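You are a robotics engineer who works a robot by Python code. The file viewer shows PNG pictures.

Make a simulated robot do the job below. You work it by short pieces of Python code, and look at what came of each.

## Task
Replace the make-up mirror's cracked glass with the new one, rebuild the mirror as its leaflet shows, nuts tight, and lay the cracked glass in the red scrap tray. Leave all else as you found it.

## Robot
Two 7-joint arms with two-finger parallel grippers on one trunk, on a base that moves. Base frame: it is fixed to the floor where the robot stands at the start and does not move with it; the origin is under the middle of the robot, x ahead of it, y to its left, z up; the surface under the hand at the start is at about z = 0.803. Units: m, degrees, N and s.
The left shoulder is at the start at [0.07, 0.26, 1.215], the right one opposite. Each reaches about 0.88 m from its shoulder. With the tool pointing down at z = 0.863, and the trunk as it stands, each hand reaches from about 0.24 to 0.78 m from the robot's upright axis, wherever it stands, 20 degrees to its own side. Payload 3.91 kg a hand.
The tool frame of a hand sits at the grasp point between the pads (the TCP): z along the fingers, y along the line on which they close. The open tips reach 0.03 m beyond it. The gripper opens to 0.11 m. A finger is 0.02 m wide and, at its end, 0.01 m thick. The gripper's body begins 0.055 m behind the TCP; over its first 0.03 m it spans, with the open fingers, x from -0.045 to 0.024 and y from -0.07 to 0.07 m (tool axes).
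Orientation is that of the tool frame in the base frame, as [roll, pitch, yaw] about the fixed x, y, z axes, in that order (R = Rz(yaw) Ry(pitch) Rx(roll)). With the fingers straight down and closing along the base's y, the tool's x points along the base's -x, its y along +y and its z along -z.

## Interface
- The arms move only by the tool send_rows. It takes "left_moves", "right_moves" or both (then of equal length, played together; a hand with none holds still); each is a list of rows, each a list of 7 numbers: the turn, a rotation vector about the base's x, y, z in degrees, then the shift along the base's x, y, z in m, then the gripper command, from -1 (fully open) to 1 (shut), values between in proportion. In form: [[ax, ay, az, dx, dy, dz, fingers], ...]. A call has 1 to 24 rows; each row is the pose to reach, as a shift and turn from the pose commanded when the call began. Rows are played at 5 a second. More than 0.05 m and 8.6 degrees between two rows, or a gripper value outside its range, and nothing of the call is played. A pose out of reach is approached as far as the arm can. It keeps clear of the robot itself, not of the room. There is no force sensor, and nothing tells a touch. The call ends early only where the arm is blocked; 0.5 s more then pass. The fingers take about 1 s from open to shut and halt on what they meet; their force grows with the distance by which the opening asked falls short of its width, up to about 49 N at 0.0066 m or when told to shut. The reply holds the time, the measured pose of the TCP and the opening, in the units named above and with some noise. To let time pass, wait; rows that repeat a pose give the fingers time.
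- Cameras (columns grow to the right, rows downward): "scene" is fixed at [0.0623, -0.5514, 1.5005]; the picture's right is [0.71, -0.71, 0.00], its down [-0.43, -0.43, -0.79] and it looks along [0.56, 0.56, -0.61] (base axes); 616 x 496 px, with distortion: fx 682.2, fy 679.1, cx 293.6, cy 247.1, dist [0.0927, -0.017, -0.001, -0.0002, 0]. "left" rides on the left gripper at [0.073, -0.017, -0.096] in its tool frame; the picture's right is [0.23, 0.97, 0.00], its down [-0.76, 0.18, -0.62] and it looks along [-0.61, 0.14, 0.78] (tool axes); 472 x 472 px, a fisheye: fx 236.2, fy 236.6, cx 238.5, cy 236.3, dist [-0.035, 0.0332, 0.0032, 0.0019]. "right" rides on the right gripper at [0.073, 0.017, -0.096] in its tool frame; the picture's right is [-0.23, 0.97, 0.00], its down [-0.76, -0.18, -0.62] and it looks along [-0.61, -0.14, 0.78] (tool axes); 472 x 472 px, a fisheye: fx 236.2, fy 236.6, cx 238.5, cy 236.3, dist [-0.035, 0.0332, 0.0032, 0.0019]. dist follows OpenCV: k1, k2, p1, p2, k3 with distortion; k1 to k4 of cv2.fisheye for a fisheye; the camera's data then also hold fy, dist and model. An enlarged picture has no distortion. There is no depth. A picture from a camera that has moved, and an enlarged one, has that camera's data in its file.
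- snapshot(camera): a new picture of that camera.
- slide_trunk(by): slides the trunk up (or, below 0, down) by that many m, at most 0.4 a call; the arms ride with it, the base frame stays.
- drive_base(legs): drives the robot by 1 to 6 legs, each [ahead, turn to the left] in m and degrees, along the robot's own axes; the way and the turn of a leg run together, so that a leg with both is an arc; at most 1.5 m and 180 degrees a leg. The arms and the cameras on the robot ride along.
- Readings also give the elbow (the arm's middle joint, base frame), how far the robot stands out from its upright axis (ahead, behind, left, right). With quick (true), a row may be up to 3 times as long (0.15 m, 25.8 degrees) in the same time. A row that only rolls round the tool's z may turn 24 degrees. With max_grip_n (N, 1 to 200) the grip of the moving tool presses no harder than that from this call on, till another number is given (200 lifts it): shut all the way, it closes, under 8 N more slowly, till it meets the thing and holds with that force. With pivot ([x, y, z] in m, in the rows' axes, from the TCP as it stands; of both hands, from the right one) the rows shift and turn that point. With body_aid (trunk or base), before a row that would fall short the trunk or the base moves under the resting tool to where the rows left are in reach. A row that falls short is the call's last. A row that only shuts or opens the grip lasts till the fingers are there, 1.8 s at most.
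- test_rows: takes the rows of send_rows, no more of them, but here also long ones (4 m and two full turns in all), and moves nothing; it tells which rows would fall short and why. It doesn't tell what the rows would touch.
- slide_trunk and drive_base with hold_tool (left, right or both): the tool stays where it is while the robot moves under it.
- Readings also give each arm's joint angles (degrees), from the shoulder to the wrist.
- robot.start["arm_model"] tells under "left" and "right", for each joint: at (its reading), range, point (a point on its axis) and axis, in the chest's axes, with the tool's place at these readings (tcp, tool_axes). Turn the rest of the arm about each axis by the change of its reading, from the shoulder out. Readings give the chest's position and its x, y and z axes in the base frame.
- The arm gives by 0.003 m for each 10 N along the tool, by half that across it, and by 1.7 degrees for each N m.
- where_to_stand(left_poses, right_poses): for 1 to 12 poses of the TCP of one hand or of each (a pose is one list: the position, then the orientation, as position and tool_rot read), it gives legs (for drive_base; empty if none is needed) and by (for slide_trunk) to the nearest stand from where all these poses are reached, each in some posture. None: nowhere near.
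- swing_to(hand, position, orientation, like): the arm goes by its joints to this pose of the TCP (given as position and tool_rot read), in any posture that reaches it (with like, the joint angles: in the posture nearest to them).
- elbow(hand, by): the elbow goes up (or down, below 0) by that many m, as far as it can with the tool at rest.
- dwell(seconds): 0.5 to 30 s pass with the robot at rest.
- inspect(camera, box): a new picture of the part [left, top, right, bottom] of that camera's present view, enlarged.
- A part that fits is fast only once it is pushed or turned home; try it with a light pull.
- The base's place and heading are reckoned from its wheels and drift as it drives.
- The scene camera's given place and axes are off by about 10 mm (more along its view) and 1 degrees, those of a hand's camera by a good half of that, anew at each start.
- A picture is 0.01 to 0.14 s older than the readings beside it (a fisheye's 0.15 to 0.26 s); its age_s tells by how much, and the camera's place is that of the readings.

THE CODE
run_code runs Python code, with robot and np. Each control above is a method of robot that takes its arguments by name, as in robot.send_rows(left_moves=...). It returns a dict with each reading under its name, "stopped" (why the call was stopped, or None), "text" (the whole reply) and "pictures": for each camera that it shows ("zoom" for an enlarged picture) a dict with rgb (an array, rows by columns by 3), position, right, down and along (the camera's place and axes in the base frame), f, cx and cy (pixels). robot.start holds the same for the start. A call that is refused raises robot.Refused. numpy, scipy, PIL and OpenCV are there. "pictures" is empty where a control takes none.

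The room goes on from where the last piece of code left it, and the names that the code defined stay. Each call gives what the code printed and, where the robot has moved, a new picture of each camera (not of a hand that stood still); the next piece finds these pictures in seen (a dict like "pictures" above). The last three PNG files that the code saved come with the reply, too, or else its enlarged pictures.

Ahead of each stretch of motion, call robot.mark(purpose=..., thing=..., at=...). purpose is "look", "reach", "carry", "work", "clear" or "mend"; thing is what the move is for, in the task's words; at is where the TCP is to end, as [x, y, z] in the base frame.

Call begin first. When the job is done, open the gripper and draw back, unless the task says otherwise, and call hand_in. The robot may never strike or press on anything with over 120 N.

Request:
begin()

```text
The code runs in /workdir/runs/start0.
time_s: 0.0
left_position: [0.5005, 0.3891, 1.0848]
left_tool_rot: [179.9, 0.0, -180.0]
left_gripper_width: 0.1102
left_joint angles: [-38.6, 142.9, 28.0, 106.8, -55.0, 30.1, 147.2]
left_elbow: [0.2838, 0.4765, 1.4416]
right_position: [0.4558, -0.0264, 1.1728]
right_tool_rot: [-179.9, -0.1, -180.0]
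right_gripper_width: 0.1099
right_joint angles: [138.4, 2.4, -115.5, 101.1, -57.1, 43.1, -169.6]
right_elbow: [0.3352, -0.2478, 1.4884]
trunk travel left (down, up): [-0.725, 0.215]
robot x, y, heading: [-0.0025, -0.006, -0.2]
stands out: [0.553, 0.284, 0.559, 0.33]
chest position: [-0.0003, 0.0009, 1.2146]
chest axes: [[1.0, 0.0, -0.0002], [0.0, 1.0, -0.0002], [0.0002, 0.0002, 1.0]]
at 0 s; pictures: scene, right, left
```

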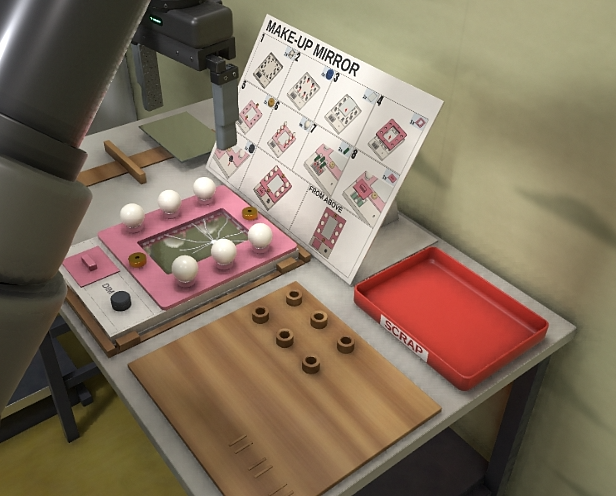

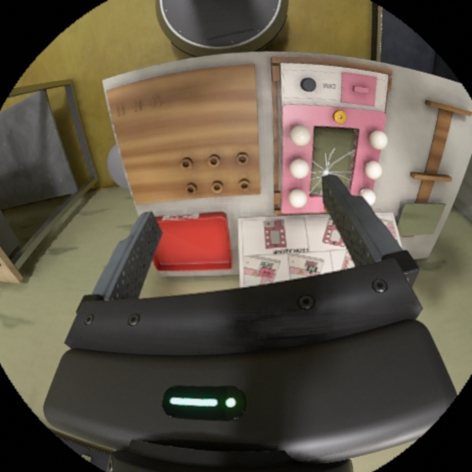

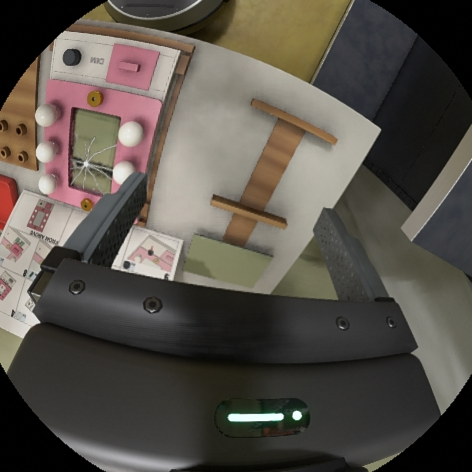

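```python
print(robot.start.keys())
for k,v in robot.start['pictures'].items():
    print(k,{a:(b if a!='rgb' else b.shape) for a,b in v.items()})
r=robot.inspect(camera='scene',box=[205,10,445,290])
print(r['text'])
print({a:(b if a!='rgb' else b.shape) for a,b in r['pictures']['zoom'].items()})
```

```text
dict_keys(['stopped', 'text', 'time_s', 'left_position', 'left_tool_rot', 'left_gripper_width', 'left_joint angles', 'left_elbow', 'right_position', 'right_tool_rot', 'right_gripper_width', 'right_joint angles', 'right_elbow', 'trunk travel left (down, up)', 'robot x, y, heading', 'stands out', 'chest position', 'chest axes', 'pictures', 'arm_model'])
scene {'position': array([ 0.0623, -0.5514,  1.5005]), 'right': array([ 0.709 , -0.7052,  0.    ]), 'down': array([-0.4302, -0.4325, -0.7924]), 'along': array([ 0.5588,  0.5618, -0.6101]), 'f': 682.2, 'cx': 293.6, 'cy': 247.1, 'fy': 679.1, 'dist': array([ 0.0927, -0.017 , -0.001 , -0.0002,  0.    ]), 'model': 'radial', 'age_s': 0.065, 'rgb': (496, 616, 3)}
right {'position': array([ 0.3835, -0.0092,  1.269 ]), 'right': array([0.2274, 0.9738, 0.0012]), 'down': array([ 0.7608, -0.1784,  0.6239]), 'along': array([ 0.6079, -0.141 , -0.7815]), 'f': 236.2, 'cx': 238.5, 'cy': 236.3, 'fy': 236.6, 'dist': array([-0.035 ,  0.0332,  0.0032,  0.0019]), 'model': 'fisheye', 'age_s': 0.217, 'rgb': (472, 472, 3)}
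left {'position': array([0.4285, 0.3712, 1.1795]), 'right': array([-0.2264,  0.974 , -0.0021]), 'down': array([0.7621, 0.1785, 0.6223]), 'along': array([ 0.6065,  0.1393, -0.7828]), 'f': 236.2, 'cx': 238.5, 'cy': 236.3, 'fy': 236.6, 'dist': array([-0.035 ,  0.0332,  0.0032,  0.0019]), 'model': 'fisheye', 'age_s': 0.162, 'rgb': (472, 472, 3)}
1.80 times; it has an f, cx and cy of its own
{'position': array([ 0.0623, -0.5514,  1.5005]), 'right': array([ 0.709 , -0.7052,  0.    ]), 'down': array([-0.4302, -0.4325, -0.7924]), 'along': array([ 0.5588,  0.5618, -0.6101]), 'f': 1226.7, 'cx': 251.8, 'cy': 423.0, 'age_s': 0.065, 'rgb': (500, 616, 3)}
at 0 s; pictures: 002_zoom.png
```

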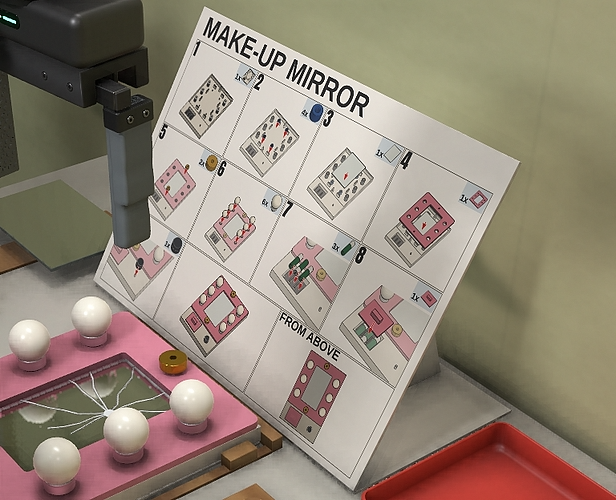

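```python
from PIL import Image
def zoom(cam,box,name=None):
    r=robot.inspect(camera=cam,box=[int(b) for b in box])
    p=r['pictures']['zoom']
    if name: Image.fromarray(p['rgb']).save(name)
    return p
z1=zoom('scene',[245,35,345,115],'a.png')
z2=zoom('scene',[320,70,430,170],'b.png')
z3=zoom('scene',[205,90,305,180],'c.png')
```

```text
at 0 s; pictures: a.png, b.png, c.png
```

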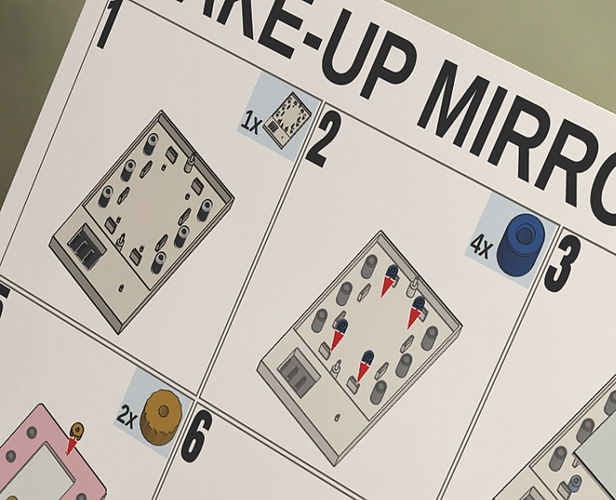

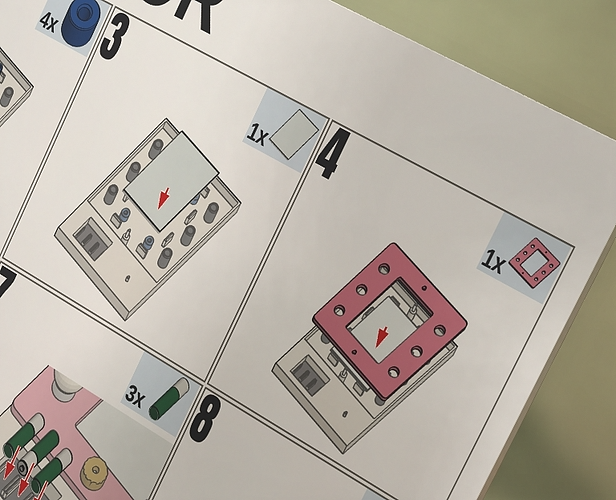

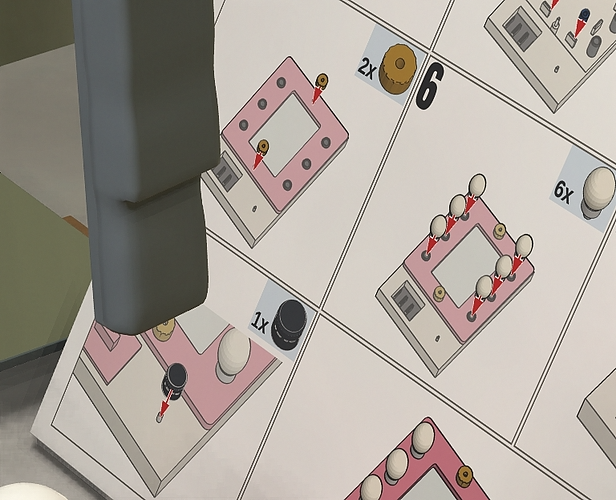

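```python
z1=zoom('scene',[295,130,400,225],'a.png')
z2=zoom('scene',[245,155,355,265],'b.png')
z3=zoom('scene',[50,170,320,345],'c.png')
```

```text
at 0 s; pictures: a.png, b.png, c.png
```

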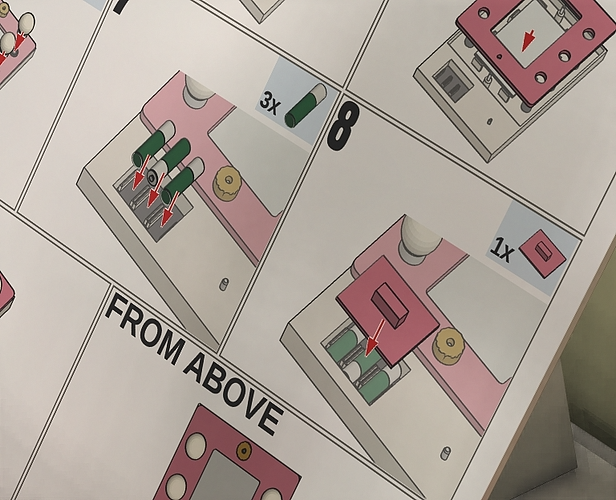

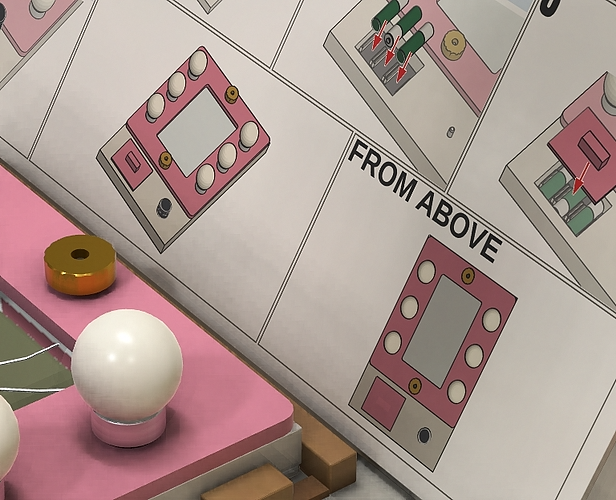

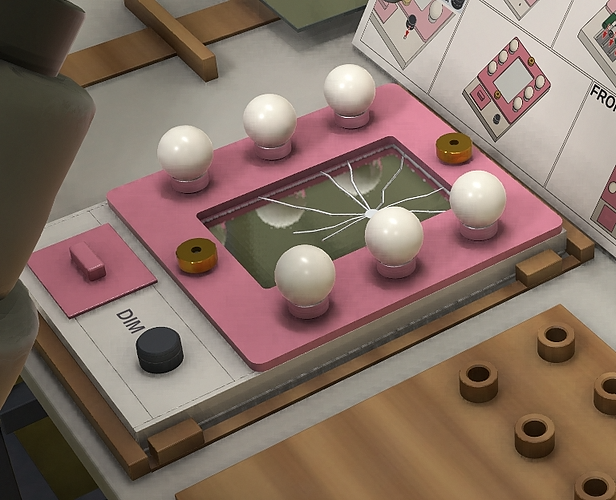

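```python
z1=zoom('right',[265,50,405,220],'a.png')
z2=zoom('right',[100,60,270,210],'b.png')
z3=zoom('left',[170,85,350,300],'c.png')
```

```text
at 0 s; pictures: a.png, b.png, c.png
```

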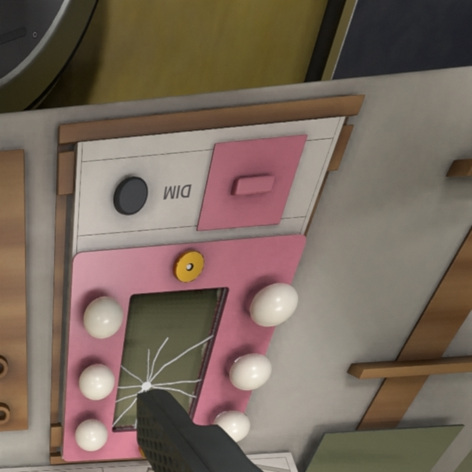

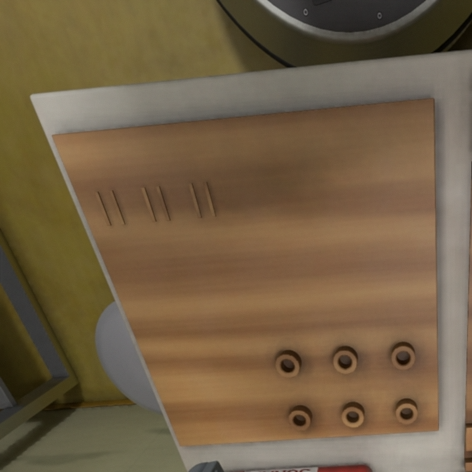

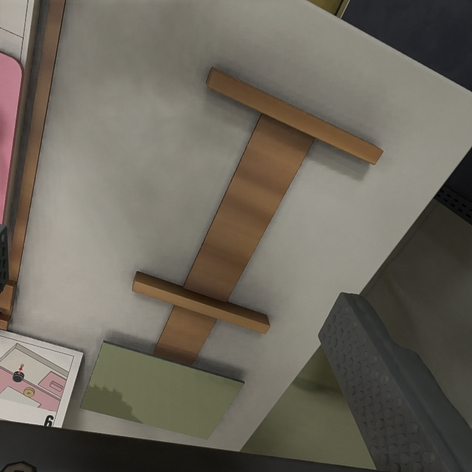

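```python
z1=zoom('scene',[70,95,230,200],'a.png')
z2=zoom('scene',[120,275,445,496],'b.png')
z3=zoom('left',[20,20,200,230],'c.png')
```

```text
at 0 s; pictures: a.png, b.png, c.png
```

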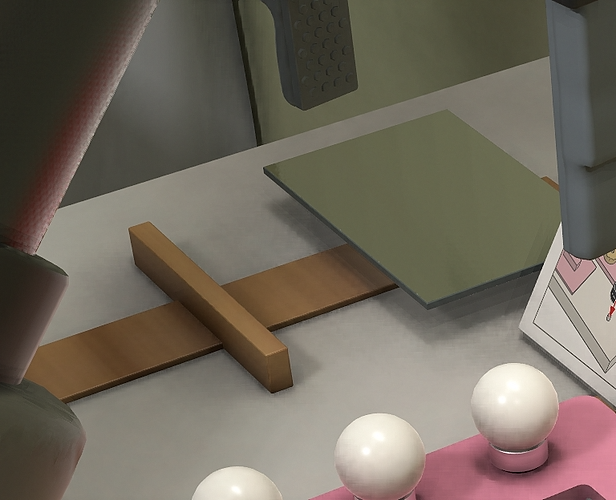

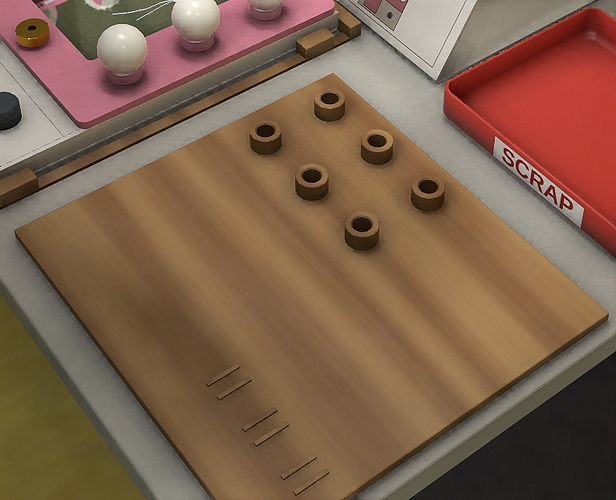

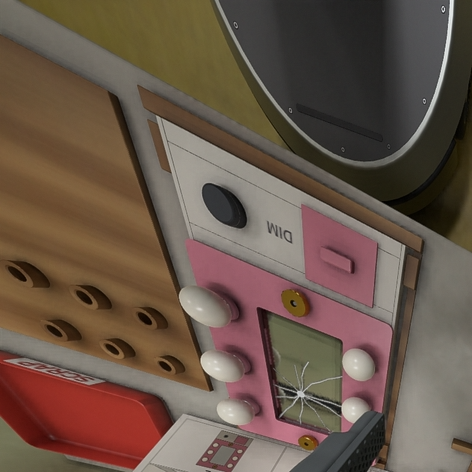

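```python
import cv2, numpy as np
from scipy.spatial.transform import Rotation as Rot
np.set_printoptions(precision=4,suppress=True,linewidth=150)
def camR(p): return np.array([p['right'],p['down'],p['along']],float).T  # cam->base
def KD(p):
    K=np.array([[p['f'],0,p['cx']],[0,p.get('fy',p['f']),p['cy']],[0,0,1.]])
    return K,p.get('dist',None),p.get('model',None)
def normpts(p,uv):
    uv=np.asarray(uv,float).reshape(-1,1,2)
    K,D,m=KD(p)
    if m=='fisheye': n=cv2.fisheye.undistortPoints(uv,K,np.array(D,float))
    elif m=='radial': n=cv2.undistortPoints(uv,K,np.array(D,float))
    else: n=(uv-[K[0,2],K[1,2]])/[K[0,0],K[1,1]]
    return n.reshape(-1,2)
def ray(p,uv):
    n=normpts(p,uv); d=np.c_[n,np.ones(len(n))]@camR(p).T
    return d/np.linalg.norm(d,axis=1,keepdims=True)
def onz(p,uv,z):
    d=ray(p,uv); o=np.array(p['position'],float)
    return np.squeeze(o+d*((z-o[2])/d[:,2:3]))
def proj(p,X):
    X=np.asarray(X,float).reshape(-1,3)
    c=(X-np.array(p['position']))@camR(p)
    K,D,m=KD(p)
    if m=='fisheye': 
        r=np.hypot(c[:,0],c[:,1]); th=np.arctan2(r,c[:,2]); 
        td=th*(1+D[0]*th**2+D[1]*th**4+D[2]*th**6+D[3]*th**8)
        uv=c[:,:2]/np.maximum(r,1e-12)[:,None]*td[:,None]*[K[0,0],K[1,1]]+[K[0,2],K[1,2]]
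    elif m=='radial': uv=cv2.projectPoints(c,np.zeros(3),np.zeros(3),K,np.array(D,float))[0].reshape(-1,2)
    else: uv=c[:,:2]/c[:,2:3]*[K[0,0],K[1,1]]+[K[0,2],K[1,2]]
    return np.squeeze(uv)
def tri(obs):
    A=np.zeros((3,3));b=np.zeros(3);L=[]
    for p,uv in obs:
        d=ray(p,uv)[0];o=np.array(p['position']);M=np.eye(3)-np.outer(d,d);A+=M;b+=M@o;L.append((M,o))
    X=np.linalg.solve(A,b)
    return X,[round(float(np.linalg.norm(M@(X-o))),4) for M,o in L]
S0=robot.start['pictures']
def ortho(p,x0,x1,y0,y1,z,res=0.0005):
    # top view: up=+x, left=+y
    xs=np.arange(x1,x0,-res); ys=np.arange(y1,y0,-res)
    X,Y=np.meshgrid(xs,ys,indexing='ij')
    uv=proj(p,np.c_[X.ravel(),Y.ravel(),np.full(X.size,z)]).reshape(X.shape+(2,)).astype(np.float32)
    return cv2.remap(p['rgb'],uv[...,0],uv[...,1],cv2.INTER_CUBIC)
pts={'nutN':dict(scene=(137,259),right=(340,117),left=(95,98)),
'nutF':dict(scene=(250,212),left=(86.5,204)),
'knob':dict(scene=(121,298),right=(308,85),left=(71,57)),
'bRn':dict(scene=(185,268),right=(299,135),left=(46,115)),
'bRm':dict(scene=(223,252),right=(299,168),left=(47,151)),
'bRf':dict(scene=(260,236),right=(297,198),left=(48,184)),
'bLn':dict(scene=(132,215),right=(378,140),left=(131,133)),
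'bLm':dict(scene=(169,201),right=(373,170),left=(124,173)),
'crack':dict(scene=(213,242),right=(326,173),left=(86,163)),
}
for k,v in pts.items():
    print(k,tri([(S0[c],uv) for c,uv in v.items()]), tri([(S0[c],uv) for c,uv in v.items() if c!='scene']) if len(v)>2 else '')
print(robot.start['arm_model'])
```

```text
nutN (array([0.4717, 0.1684, 0.8603]), [0.0161, 0.0143, 0.0056]) (array([0.4802, 0.1612, 0.8453]), [0.0012, 0.0012])
nutF (array([0.6586, 0.1479, 0.8684]), [0.001, 0.001]) 
knob (array([0.4088, 0.117 , 0.8541]), [0.0162, 0.0133, 0.0064]) (array([0.4151, 0.1087, 0.8399]), [0.0007, 0.0007])
bRn (array([0.4943, 0.0831, 0.8786]), [0.014, 0.0135, 0.0073]) (array([0.503 , 0.0731, 0.8624]), [0.0009, 0.0009])
bRm (array([0.5563, 0.0754, 0.8781]), [0.0126, 0.0135, 0.0067]) (array([0.5674, 0.0653, 0.8614]), [0.0005, 0.0005])
bRf (array([0.6189, 0.065 , 0.8798]), [0.0113, 0.0135, 0.0071]) (array([0.6326, 0.0544, 0.8622]), [0.0013, 0.0013])
bLn (array([0.5163, 0.2405, 0.8809]), [0.0169, 0.0166, 0.0048]) (array([0.5276, 0.235 , 0.8621]), [0.0016, 0.0016])
bLm (array([0.5783, 0.2304, 0.8829]), [0.0156, 0.0168, 0.0053]) (array([0.5929, 0.225 , 0.8625]), [0.0007, 0.0007])
crack (array([0.5873, 0.1371, 0.8476]), [0.014, 0.0153, 0.0056]) (array([0.601 , 0.1287, 0.8286]), [0.0015, 0.0015])
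{'left': {'at': [-38.57, 142.95, 27.98, 106.8, -55.01, 30.14, 147.2], 'range': [[-66.0, 170.0], [-23.0, 147.0], [-147.0, 147.0], [2.0, 144.0], [-84.0, 84.0], [-115.0, 115.0], [-172.0, 172.0]], 'point': [[0.0698, 0.1876, 0.0001], [0.0698, 0.26, 0.0001], [0.1263, 0.3283, 0.071], [0.2849, 0.4763, 0.2261], [0.4667, 0.3672, 0.1266], [0.4994, 0.3883, 0.0596], [0.4994, 0.3883, 0.0046]], 'axis': [[0.0, -1.0, -0.0002], [0.7819, 0.0001, -0.6234], [-0.4975, -0.6025, -0.6241], [0.0352, 0.7049, -0.7084], [-0.7268, -0.4685, -0.5023], [-0.5418, 0.8405, 0.0], [-0.0001, -0.0001, 1.0]], 'slides': [False, False, False, False, False, False, False], 'tcp': [0.4994, 0.3884, -0.1304], 'tool_axes': [[-1.0, -0.0001, -0.0001], [-0.0001, 1.0, 0.0001], [0.0001, 0.0001, -1.0]]}, 'right': {'at': [138.36, 2.4, -115.52, 101.06, -57.12, 43.08, -169.63], 'range': [[-66.0, 170.0], [-23.0, 147.0], [-147.0, 147.0], [2.0, 144.0], [-84.0, 84.0], [-115.0, 115.0], [-172.0, 172.0]], 'point': [[0.0698, -0.188, 0.0001], [0.0698, -0.2603, 0.0], [0.1451, -0.2651, 0.0848], [0.3317, -0.2483, 0.2746], [0.4035, -0.037, 0.2038], [0.4556, -0.0274, 0.1473], [0.4556, -0.0274, 0.0923]], 'axis': [[0.0, -1.0, -0.0002], [0.7475, 0.0001, -0.6643], [0.6637, -0.042, 0.7468], [-0.6625, 0.4304, 0.613], [0.718, 0.1318, 0.6835], [-0.1805, 0.9836, -0.0001], [0.0006, 0.0, -1.0]], 'slides': [False, False, False, False, False, False, False], 'tcp': [0.4557, -0.0274, -0.0427], 'tool_axes': [[-1.0, -0.0005, -0.0006], [-0.0005, 1.0, 0.0], [0.0006, 0.0, -1.0]]}}
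at 0 s; pictures: none, as the robot has not moved
```

```python
def zc(cam,c,w,name=None,up=1):
    H,W=S0[cam]['rgb'].shape[:2]; h=w*H/W
    r=robot.inspect(camera=cam,box=[int(c[0]-w/2),int(c[1]-h/2),int(c[0]+w/2),int(c[1]+h/2)])
    p=r['pictures']['zoom']
    if name:
        im=Image.fromarray(p['rgb'])
        if up!=1: im=im.resize((int(im.width*up),int(im.height*up)),Image.LANCZOS)
        im.save(name)
    return p
p=zc('scene',(268,68),48,'a.png',1.5)
p=zc('scene',(290,130),56,'b.png',1.5)
p=zc('scene',(345,112),56,'c.png',1.5)
```

```text
at 0 s; pictures: a.png, b.png, c.png
```

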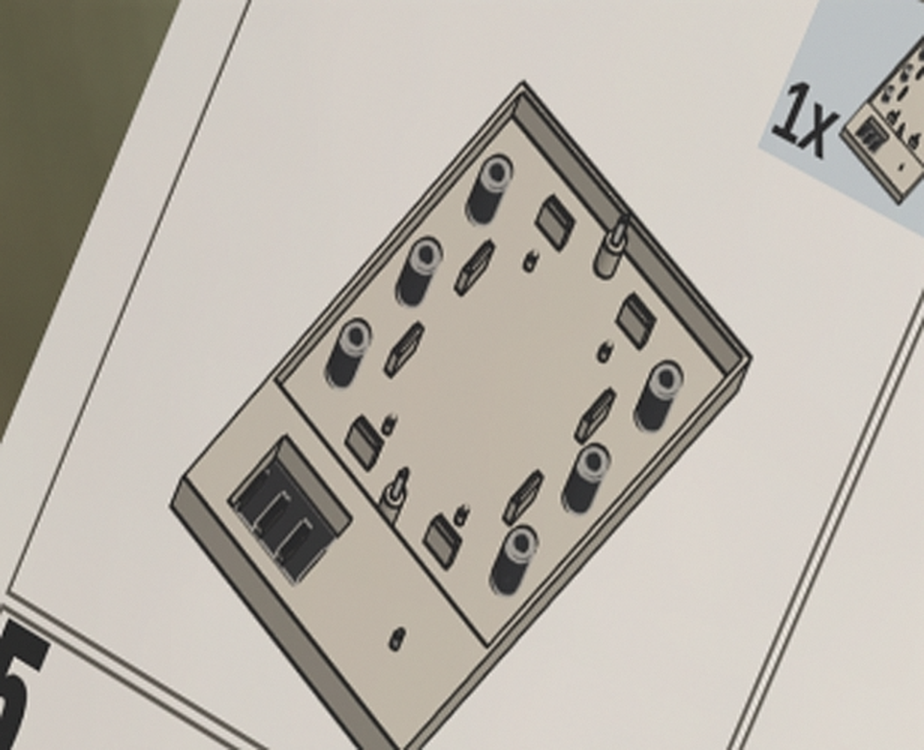

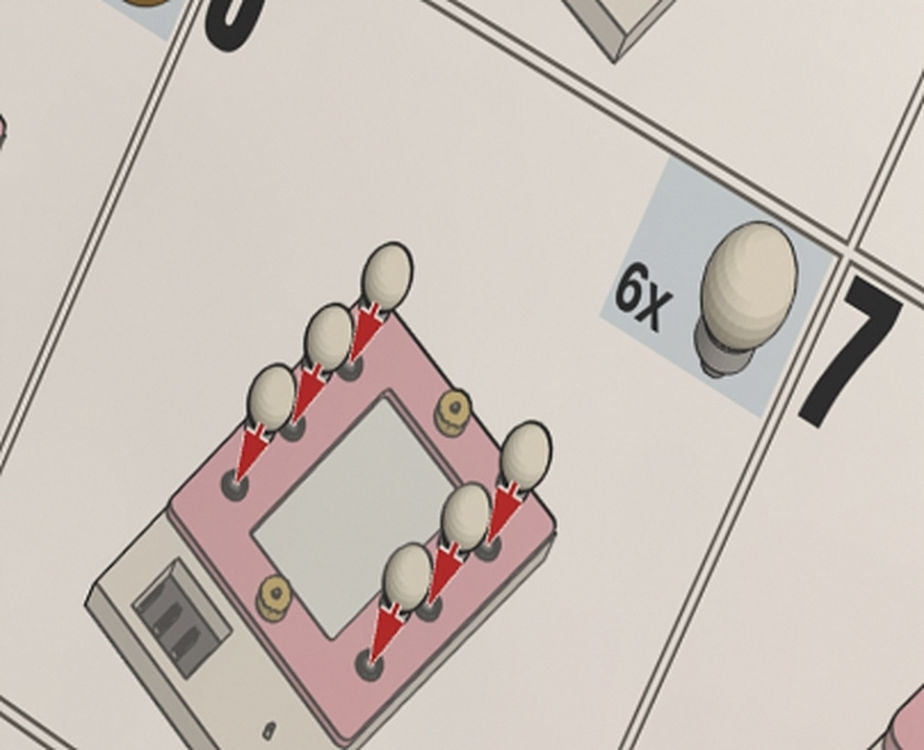

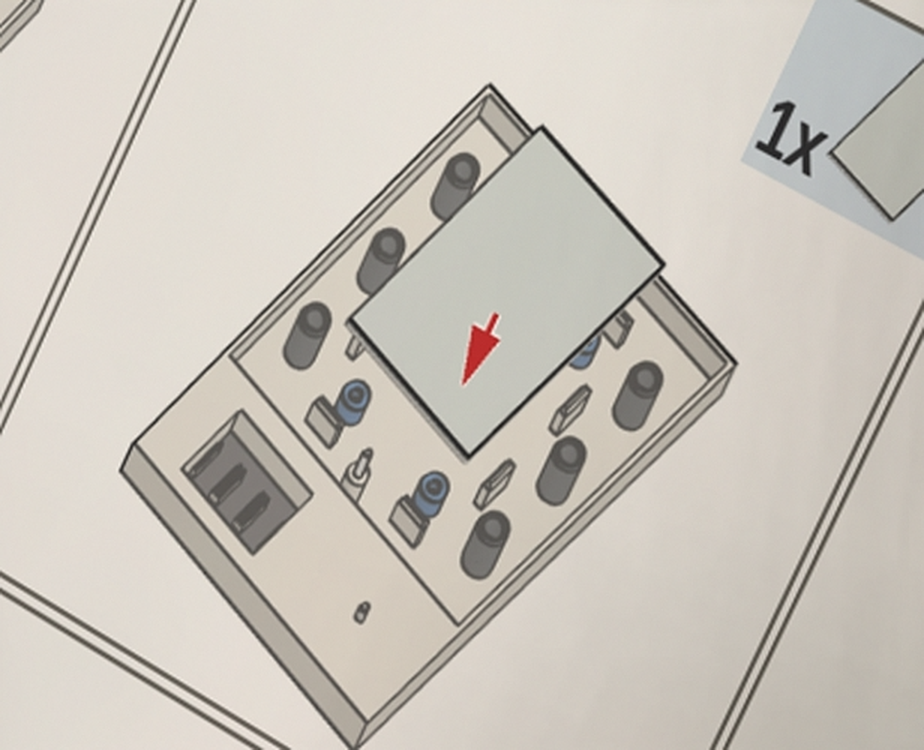

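```python
Z={}
Z['s1']=zc('scene',(165,272),102,'a.png',1.5)
Z['s2']=zc('scene',(240,228),102,'b.png',1.5)
Z['s3']=zc('scene',(165,205),102,'c.png',1.5)
```

```text
at 0 s; pictures: a.png, b.png, c.png
```

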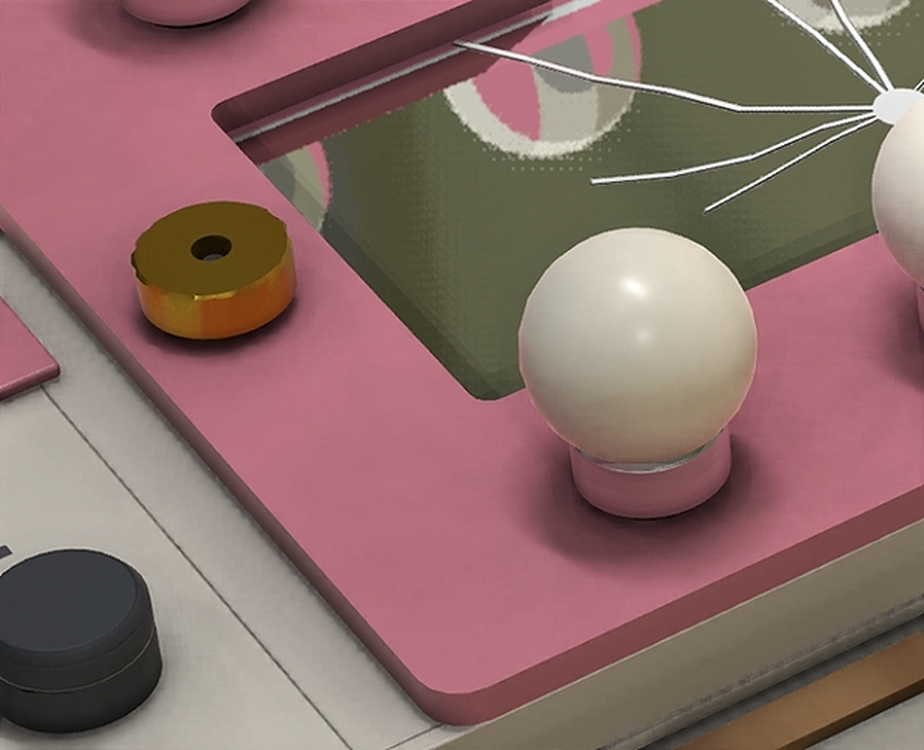

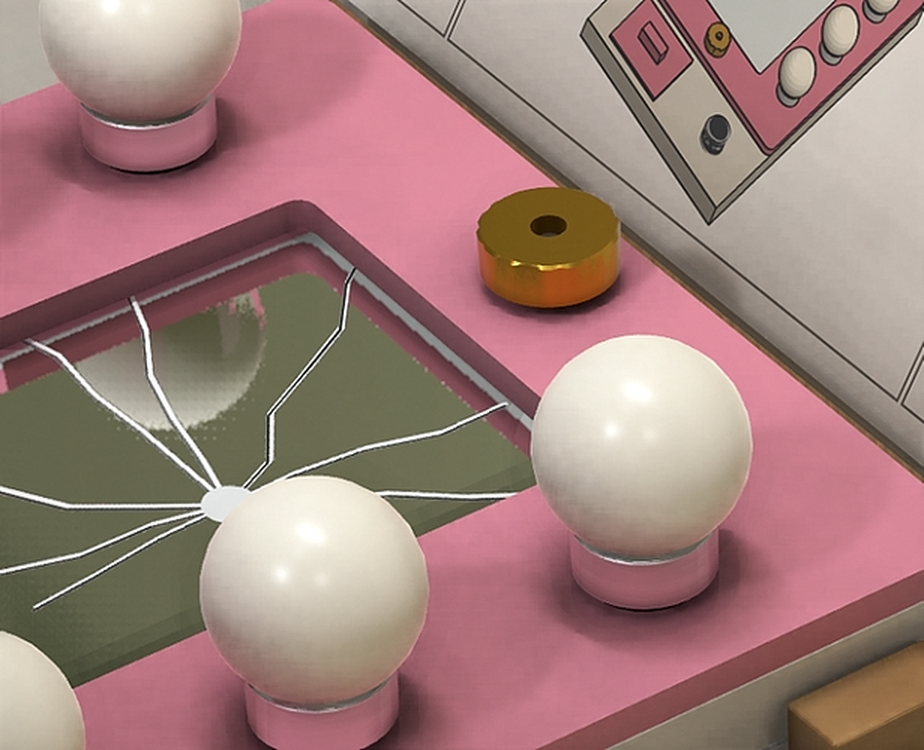

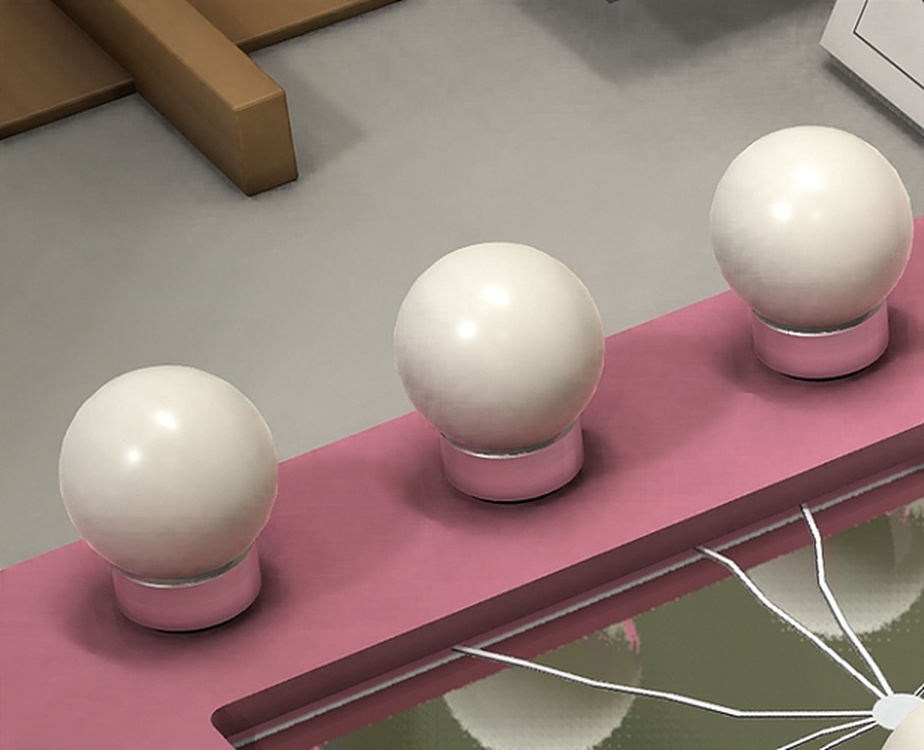

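```python
Z['r1']=zc('right',(318,125),78,'a.png',1.5)
Z['l1']=zc('left',(75,110),78,'b.png',1.5)
Z['r2']=zc('right',(215,172),78,'c.png',1.5)
for k in ['r1','l1','s1']:
    print({a:(b if a!='rgb' else b.shape) for a,b in Z[k].items()})
```

```text
{'position': array([ 0.3835, -0.0092,  1.269 ]), 'right': array([0.2274, 0.9738, 0.0012]), 'down': array([ 0.7608, -0.1784,  0.6239]), 'along': array([ 0.6079, -0.141 , -0.7815]), 'f': 919.8, 'cx': -149.4, 'cy': 766.2, 'age_s': 0.217, 'rgb': (472, 472, 3)}
{'position': array([0.4285, 0.3712, 1.1795]), 'right': array([-0.2264,  0.974 , -0.0021]), 'down': array([0.7621, 0.1785, 0.6223]), 'along': array([ 0.6065,  0.1393, -0.7828]), 'f': 545.4, 'cx': 810.8, 'cy': 684.8, 'age_s': 0.162, 'rgb': (472, 472, 3)}
{'position': array([ 0.0623, -0.5514,  1.5005]), 'right': array([ 0.709 , -0.7052,  0.    ]), 'down': array([-0.4302, -0.4325, -0.7924]), 'along': array([ 0.5588,  0.5618, -0.6101]), 'f': 4104.8, 'cx': 1077.8, 'cy': 103.0, 'age_s': 0.065, 'rgb': (500, 616, 3)}
at 0 s; pictures: a.png, b.png, c.png
```

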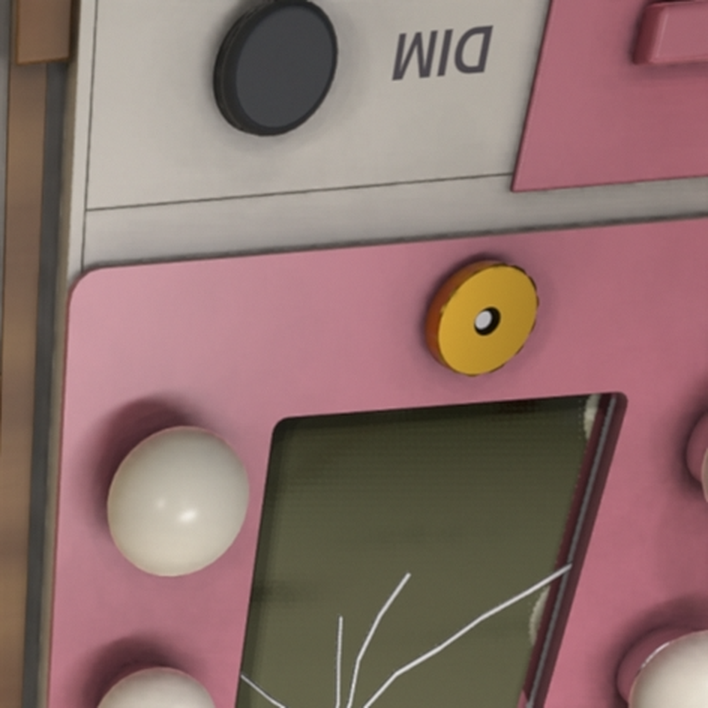

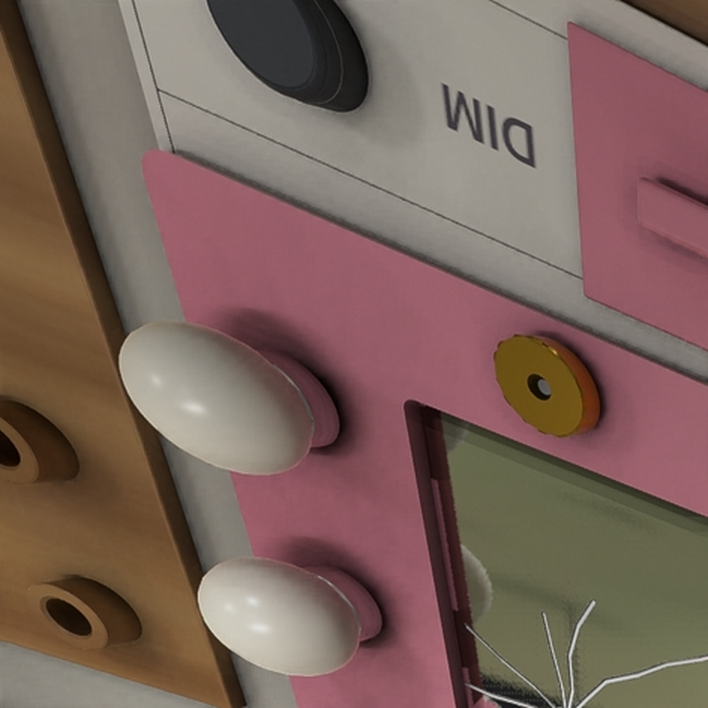

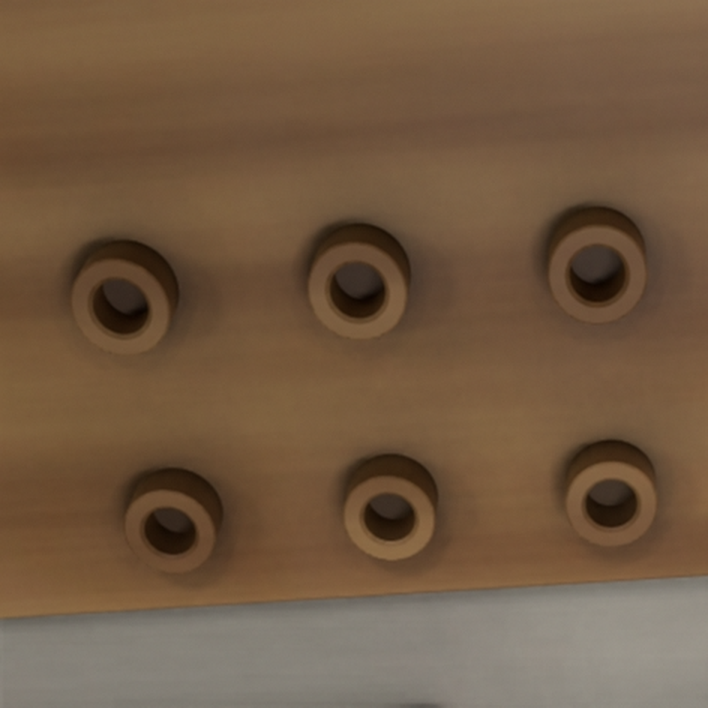

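```python
from scipy.optimize import least_squares
from scipy.ndimage import map_coordinates, gaussian_filter
CAL={c:np.zeros(6) for c in ['scene','left','right']}   # rotvec(cam frame, rad), shift (cam frame)
def cor(p,cam,cal=None):
    c=CAL[cam] if cal is None else cal
    R=camR(p); q=dict(p); R2=R@Rot.from_rotvec(c[:3]).as_matrix()
    q['position']=np.array(p['position'])+R@c[3:]; q['right'],q['down'],q['along']=R2.T
    return q
# coarse scene fit
P3={k:tri([(S0[c],uv) for c,uv in v.items() if c!='scene'])[0] for k,v in pts.items() if len(v)>2}
def f(c): return np.r_[np.concatenate([proj(cor(S0['scene'],'scene',c),P3[k])-pts[k]['scene'] for k in P3]),c[:3]/0.017,c[3:]/0.01]
CAL['scene']=least_squares(f,np.zeros(6)).x; print(CAL['scene'],f(CAL['scene']))
NOW=dict(S0)
def refresh(cam):
    NOW[cam]=robot.snapshot(camera=cam)['pictures'][cam]; return NOW[cam]
def look(cam,X,w=None,name=None,up=1):
    p=cor(NOW[cam],cam); c=proj(p,X)
    H,W=p['rgb'].shape[:2]
    if w is None: w=W/6
    h=w*H/W
    c=[np.clip(c[0],w/2,W-w/2),np.clip(c[1],h/2,H-h/2)]
    r=robot.inspect(camera=cam,box=[int(round(c[0]-w/2)),int(round(c[1]-h/2)),int(round(c[0]+w/2)),int(round(c[1]+h/2))])
    z=r['pictures']['zoom']; z['cam']=cam
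    if name: save(z['rgb'],name,up)
    return z
def save(a,name,up=1):
    im=Image.fromarray(a)
    if up!=1: im=im.resize((int(im.width*up),int(im.height*up)),Image.LANCZOS)
    im.save(name)
def outline(p,kind,X,r,ang):
    X=np.array(X,float)
    if kind=='s':
        v=X-p['position'];D=np.linalg.norm(v);v/=D
        a=np.cross(v,[0,0,1.]);a/=np.linalg.norm(a);b=np.cross(v,a)
        C=X-v*r*r/D; rr=r*np.sqrt(1-r*r/D/D)
    else: a=np.array([1.,0,0]);b=np.array([0,1.,0]);C=X;rr=r
    return C+rr*(np.outer(np.cos(ang),a)+np.outer(np.sin(ang),b))
def efit(p,kind,X,r,ws=(10,5,3),n=90,fixr=False,mask=None):
    img=gaussian_filter(p['rgb'].astype(float),(0.8,0.8,0)); H,W=img.shape[:2]
    X=np.array(X,float); ang=np.linspace(0,2*np.pi,n,endpoint=False)
    v=X-p['position'];v/=np.linalg.norm(v);a=np.cross(v,[0.01,0.02,1.]);a/=np.linalg.norm(a);b=np.cross(v,a)
    for w in ws:
        uv=proj(p,outline(p,kind,X,r,ang)); t=np.roll(uv,-1,0)-np.roll(uv,1,0); N=np.c_[t[:,1],-t[:,0]];N/=np.linalg.norm(N,axis=1,keepdims=True)
        s=np.arange(-w,w+.01,0.25); Q=uv[:,None]+N[:,None]*s[None,:,None]
        prof=np.stack([map_coordinates(img[...,c],[Q[...,1],Q[...,0]],order=3,mode='nearest') for c in range(3)],-1)
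        g=np.linalg.norm(np.gradient(prof,axis=1),axis=2); j=g.argmax(1); gm=g.max(1)
        E=Q[np.arange(n),j]; ok=(j>0)&(j<len(s)-1)&(E[:,0]>2)&(E[:,0]<W-3)&(E[:,1]>2)&(E[:,1]<H-3)&(gm>0.4)
        if mask is not None: ok&=mask(E,ang)
        if ok.sum()<8: return None
        def res(x): return np.sum((proj(p,outline(p,kind,X+x[0]*a+x[1]*b,r+(0 if fixr else x[2]),ang))-E)*N,1)[ok]
        o=least_squares(res,np.zeros(3),loss='cauchy',f_scale=max(0.4,w/8),x_scale=1e-3)
        X=X+o.x[0]*a+o.x[1]*b; r=r+(0 if fixr else o.x[2])
    inl=np.abs(o.fun)<0.8
    return dict(X=X,r=r,uv=proj(p,X),inl=int(inl.sum()),E=E[ok][inl],kind=kind,ang=r/np.linalg.norm(X-p['position']))
def draw(p,fits,size=None,pad=1.6):
    im=p['rgb'].copy()
    for ft in fits:
        for e in ft['E']: cv2.circle(im,(int(round(e[0])),int(round(e[1]))),1,(0,255,0),-1)
        cv2.drawMarker(im,tuple(int(round(x)) for x in ft['uv']),(255,0,0),cv2.MARKER_CROSS,8,1)
    if size:
        ft=fits[0]; R=np.abs(ft['E']-ft['uv']).max()*pad
        M=np.array([[size/2/R,0,size/2-ft['uv'][0]*size/2/R],[0,size/2/R,size/2-ft['uv'][1]*size/2/R]])
        im=cv2.warpAffine(im,M,(size,size))
    return im
def sheet(ims,cols,name):
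    h=max(i.shape[0] for i in ims);w=max(i.shape[1] for i in ims)
    rows=(len(ims)+cols-1)//cols; A=np.zeros((rows*h,cols*w,3),np.uint8)
    for k,i in enumerate(ims): A[k//cols*h:k//cols*h+i.shape[0],k%cols*w:k%cols*w+i.shape[1]]=i
    save(A,name)
sc=cor(S0['scene'],'scene')
hs={'h1':((260,311),(243,159)),'h2':((284,335),(214,161)),'h3':((311,361),(187,163)),'h4':((294,295),(244,185)),'h5':((318,317),(217,187)),'h6':((345,341),(191,189))}
for k,(a,b) in hs.items():
    P3[k],e=tri([(sc,a),(S0['right'],b)]); print(k,P3[k],e)
P3['bLf']=onz(sc,(204,188),0.862); P3['nutF']=tri([(sc,(250,211)),(S0['left'],(86.5,204))])[0]
print(P3)
```

```text
[-0.0109  0.0237  0.0024  0.0043  0.0043  0.003 ] [-0.3521 -1.1408 -0.1024  0.0845  0.1959  0.8373 -0.1466  0.0145 -0.2972 -0.0368  0.1384  0.546   0.308   0.4891  0.3639 -0.7534 -0.6428  1.3926
  0.1409  0.4273  0.4253  0.3049]
h1 [ 0.5431 -0.037   0.8245] [0.0014, 0.0014]
h2 [ 0.5338 -0.094   0.8238] [0.0014, 0.0014]
h3 [ 0.5258 -0.1502  0.8203] [0.0028, 0.0028]
h4 [ 0.6009 -0.0478  0.8243] [0.0018, 0.0018]
h5 [ 0.5918 -0.1039  0.8244] [0.0014, 0.0014]
h6 [ 0.5837 -0.1601  0.8228] [0.002, 0.002]
{'nutN': array([0.4802, 0.1612, 0.8453]), 'knob': array([0.4151, 0.1087, 0.8399]), 'bRn': array([0.503 , 0.0731, 0.8624]), 'bRm': array([0.5674, 0.0653, 0.8614]), 'bRf': array([0.6326, 0.0544, 0.8622]), 'bLn': array([0.5276, 0.235 , 0.8621]), 'bLm': array([0.5929, 0.225 , 0.8625]), 'crack': array([0.601 , 0.1287, 0.8286]), 'h1': array([ 0.5431, -0.037 ,  0.8245]), 'h2': array([ 0.5338, -0.094 ,  0.8238]), 'h3': array([ 0.5258, -0.1502,  0.8203]), 'h4': array([ 0.6009, -0.0478,  0.8243]), 'h5': array([ 0.5918, -0.1039,  0.8244]), 'h6': array([ 0.5837, -0.1601,  0.8228]), 'bLf': array([0.6591, 0.2167, 0.862 ]), 'nutF': array([0.68  , 0.1295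, 0.8454])}
at 0 s; pictures: none, as the robot has not moved
```

```python
KIND={}
for k in P3:
    if k[0]=='b': KIND[k]=('s',0.017)
    elif k[0]=='h': KIND[k]=('c',0.007)
    elif k[:3]=='nut': KIND[k]=('c',0.003)
KIND['crack']=('c',0.004)
OBS=[]
def meas(cam,k,ws=(14,7,3),w=None,X=None,kind=None,r=None,**kw):
    X=P3[k] if X is None else X
    z=look(cam,X,w); q=cor(z,cam)
    ft=efit(q,kind or KIND[k][0],X,r or KIND[k][1],ws=ws,**kw)
    if ft is None: return None,None
    ob=dict(cam=cam,k=k,p={a:b for a,b in z.items() if a!='rgb'},uv=ft['uv'],ang=ft['ang'],kind=ft['kind'],inl=ft['inl'],E=ft['E'],r=ft['r'])
    im=draw(q,[ft],150); cv2.putText(im,cam[0]+':'+k,(2,12),0,0.45,(255,255,0),1)
    return ob,im
vis={'scene':[k for k in KIND if k!='crack'],'right':['nutN','bRn','bRm','bRf','bLn','bLm','h1','h2','h3','h4','h5','h6'],'left':['nutN','nutF','bRn','bRm','bRf','bLn','bLm','h1','h2','h4','h5']}
ims=[];tmp=[]
for cam in vis:
    for k in vis[cam]:
        ob,im=meas(cam,k,ws=(12,6,3) if k[0]=='b' else (8,5,3))
        if ob: tmp.append(ob);ims.append(im);print(cam,k,ob['inl'],round(ob['r'],5))
sheet(ims,8,'a.png')
```

```text
scene nutN 82 0.00333
scene bRn 77 0.01881
scene bRm 61 0.01884
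scene bRf 68 0.01883
scene bLn 67 0.01884
scene bLm 64 0.01878
scene h1 90 0.00678
scene h2 90 0.00678
scene h3 27 0.00864
scene h4 25 0.00877
scene h5 28 0.00902
scene h6 29 0.00883
scene bLf 67 0.01882
scene nutF 82 2e-05
right nutN 90 0.00195
right bRn 80 0.01863
right bRm 90 0.0187
right bRf 90 0.01873
right bLn 90 0.01869
right bLm 84 0.01872
right h1 70 0.00702
right h2 79 0.00692
right h3 77 0.00694
right h4 90 0.00679
right h5 90 0.00679
right h6 88 0.00678
left nutN 90 0.00187
left nutF 90 0.00329
left bRn 73 0.01892
left bRm 69 0.01886
left bRf 69 0.01888
left bLn 90 0.01875
left bLm 67 0.01886
left h1 61 0.01165
left h2 68 0.01186
left h4 49 0.00317
left h5 43 0.00342
at 0 s; pictures: a.png
```

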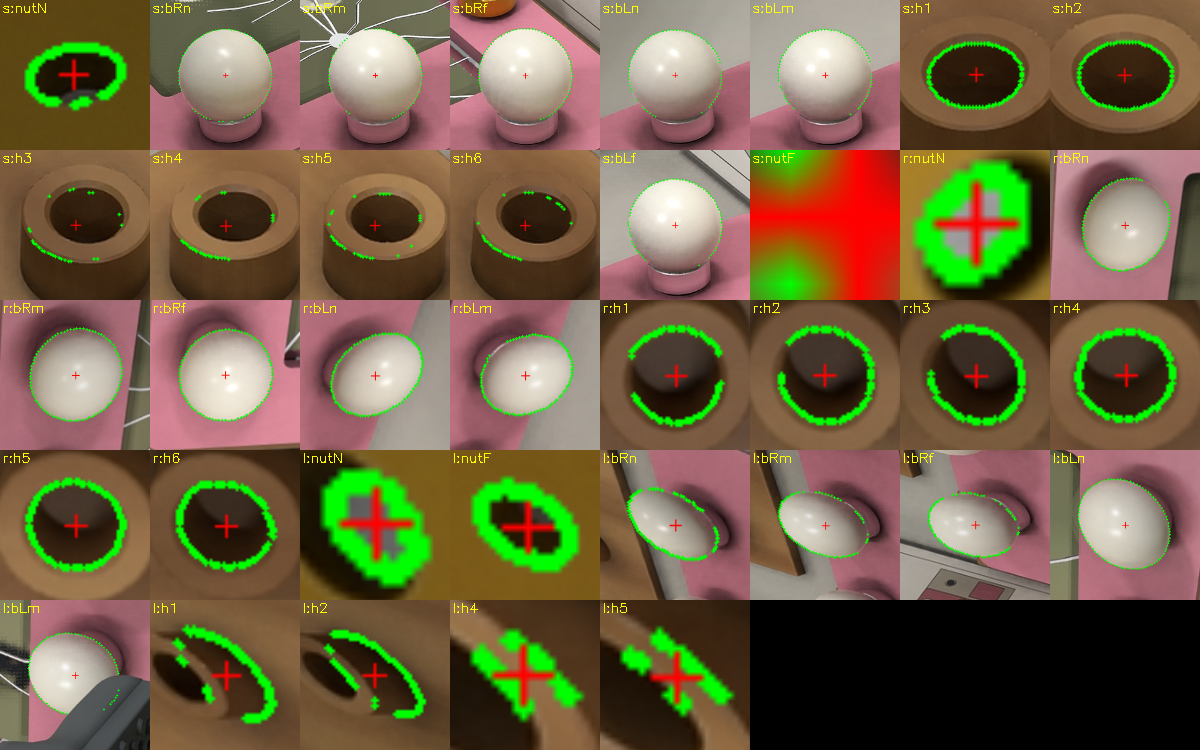

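```python
def coarse(p,kind,X,rs,rng=40,sign=None):
    img=gaussian_filter(p['rgb'].astype(float),(1.0,1.0,0)); H,W=img.shape[:2]
    gy,gx=np.gradient(img,axis=(0,1)); ang=np.linspace(0,2*np.pi,48,endpoint=False)
    d=np.arange(-rng,rng+1); DX,DY=np.meshgrid(d,d); S=np.zeros(DX.shape)
    for r,sg in rs:
        uv=proj(p,outline(p,kind,X,r,ang)); t=np.roll(uv,-1,0)-np.roll(uv,1,0); N=np.c_[t[:,1],-t[:,0]];N/=np.linalg.norm(N,axis=1,keepdims=True)
        N*=np.sign(np.sum(N*(uv-uv.mean(0)),1))[:,None]
        for (u,v),nn in zip(uv,N):
            U=np.clip(np.round(u+DX).astype(int),0,W-1);V=np.clip(np.round(v+DY).astype(int),0,H-1)
            g=gx[V,U]*nn[0]+gy[V,U]*nn[1]
            S+=np.sqrt(np.minimum(np.linalg.norm(g,axis=-1),8)) if sg==0 else np.sqrt(np.clip(sg*g.mean(-1),0,8))
    i=np.unravel_index(S.argmax(),S.shape); c=proj(p,X)+[DX[i],DY[i]]
    return p['position']+ray(p,c)[0]*np.linalg.norm(X-p['position']) if kind=='s' else onz(p,c,X[2])
for k in KIND:
    if k[0]=='b': KIND[k]=('s',0.0188,[(0.0188,0)])
    elif k[0]=='h': KIND[k]=('c',0.0068,[(0.0068,1)])
    elif k[:3]=='nut': KIND[k]=('c',0.0033,[(0.0033,1),(0.0125,0)])
def meas(cam,k,ws=(3,2),w=None,X=None,spec=None,rng=30,**kw):
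    X=np.array(P3[k] if X is None else X,float); spec=spec or KIND[k]
    z=look(cam,X,w); q=cor(z,cam)
    X=coarse(q,spec[0],X,spec[2],rng)
    ft=efit(q,spec[0],X,spec[1],ws=ws,**kw)
    if ft is None: return None,None
    ob=dict(cam=cam,k=k,p={a:b for a,b in z.items() if a!='rgb'},uv=ft['uv'],ang=ft['ang'],kind=ft['kind'],inl=ft['inl'],E=ft['E'],r=ft['r'],X=ft['X'])
    im=draw(q,[ft],150,pad=1.6 if k[:3]!='nut' else 4.5); cv2.putText(im,cam[0]+':'+k,(2,12),0,0.45,(255,255,0),1)
    return ob,im
ims=[];tmp=[]
for cam in vis:
    for k in vis[cam]:
        ob,im=meas(cam,k)
        if ob: tmp.append(ob);ims.append(im);print(cam,k,ob['inl'],round(ob['r'],5),end=' | ')
sheet(ims,8,'a.png')
```

```text
scene nutN 88 0.00334 | scene bRn 80 0.01881 | scene bRm 70 0.01884 | scene bRf 75 0.01882 | scene bLn 74 0.01883 | scene bLm 75 0.01879 | scene h1 90 0.00678 | scene h2 90 0.00679 | scene h3 90 0.00682 | scene h4 90 0.00677 | scene h5 90 0.00678 | scene h6 90 0.0068 | scene bLf 77 0.01882 | scene nutF 90 0.00334 | right nutN 78 0.00317 | right bRn 81 0.01864 | right bRm 90 0.01869 | right bRf 90 0.01872 | right bLn 90 0.01869 | right bLm 83 0.01872 | right h1 73 0.007 | right h2 78 0.00693 | right h3 79 0.0069 | right h4 90 0.00679 | right h5 90 0.00679 | right h6 89 0.00678 | left nutN 86 0.00334 | left nutF 90 0.0033 | left bRn 82 0.01893 | left bRm 73 0.01886 | left bRf 76 0.01886 | left bLn 90 0.01875 | left bLm 66 0.01884 | left h1 90 0.00673 | left h2 90 0.00678 | left h4 90 0.00678 | left h5 90 0.00679 |
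at 0 s; pictures: a.png
```

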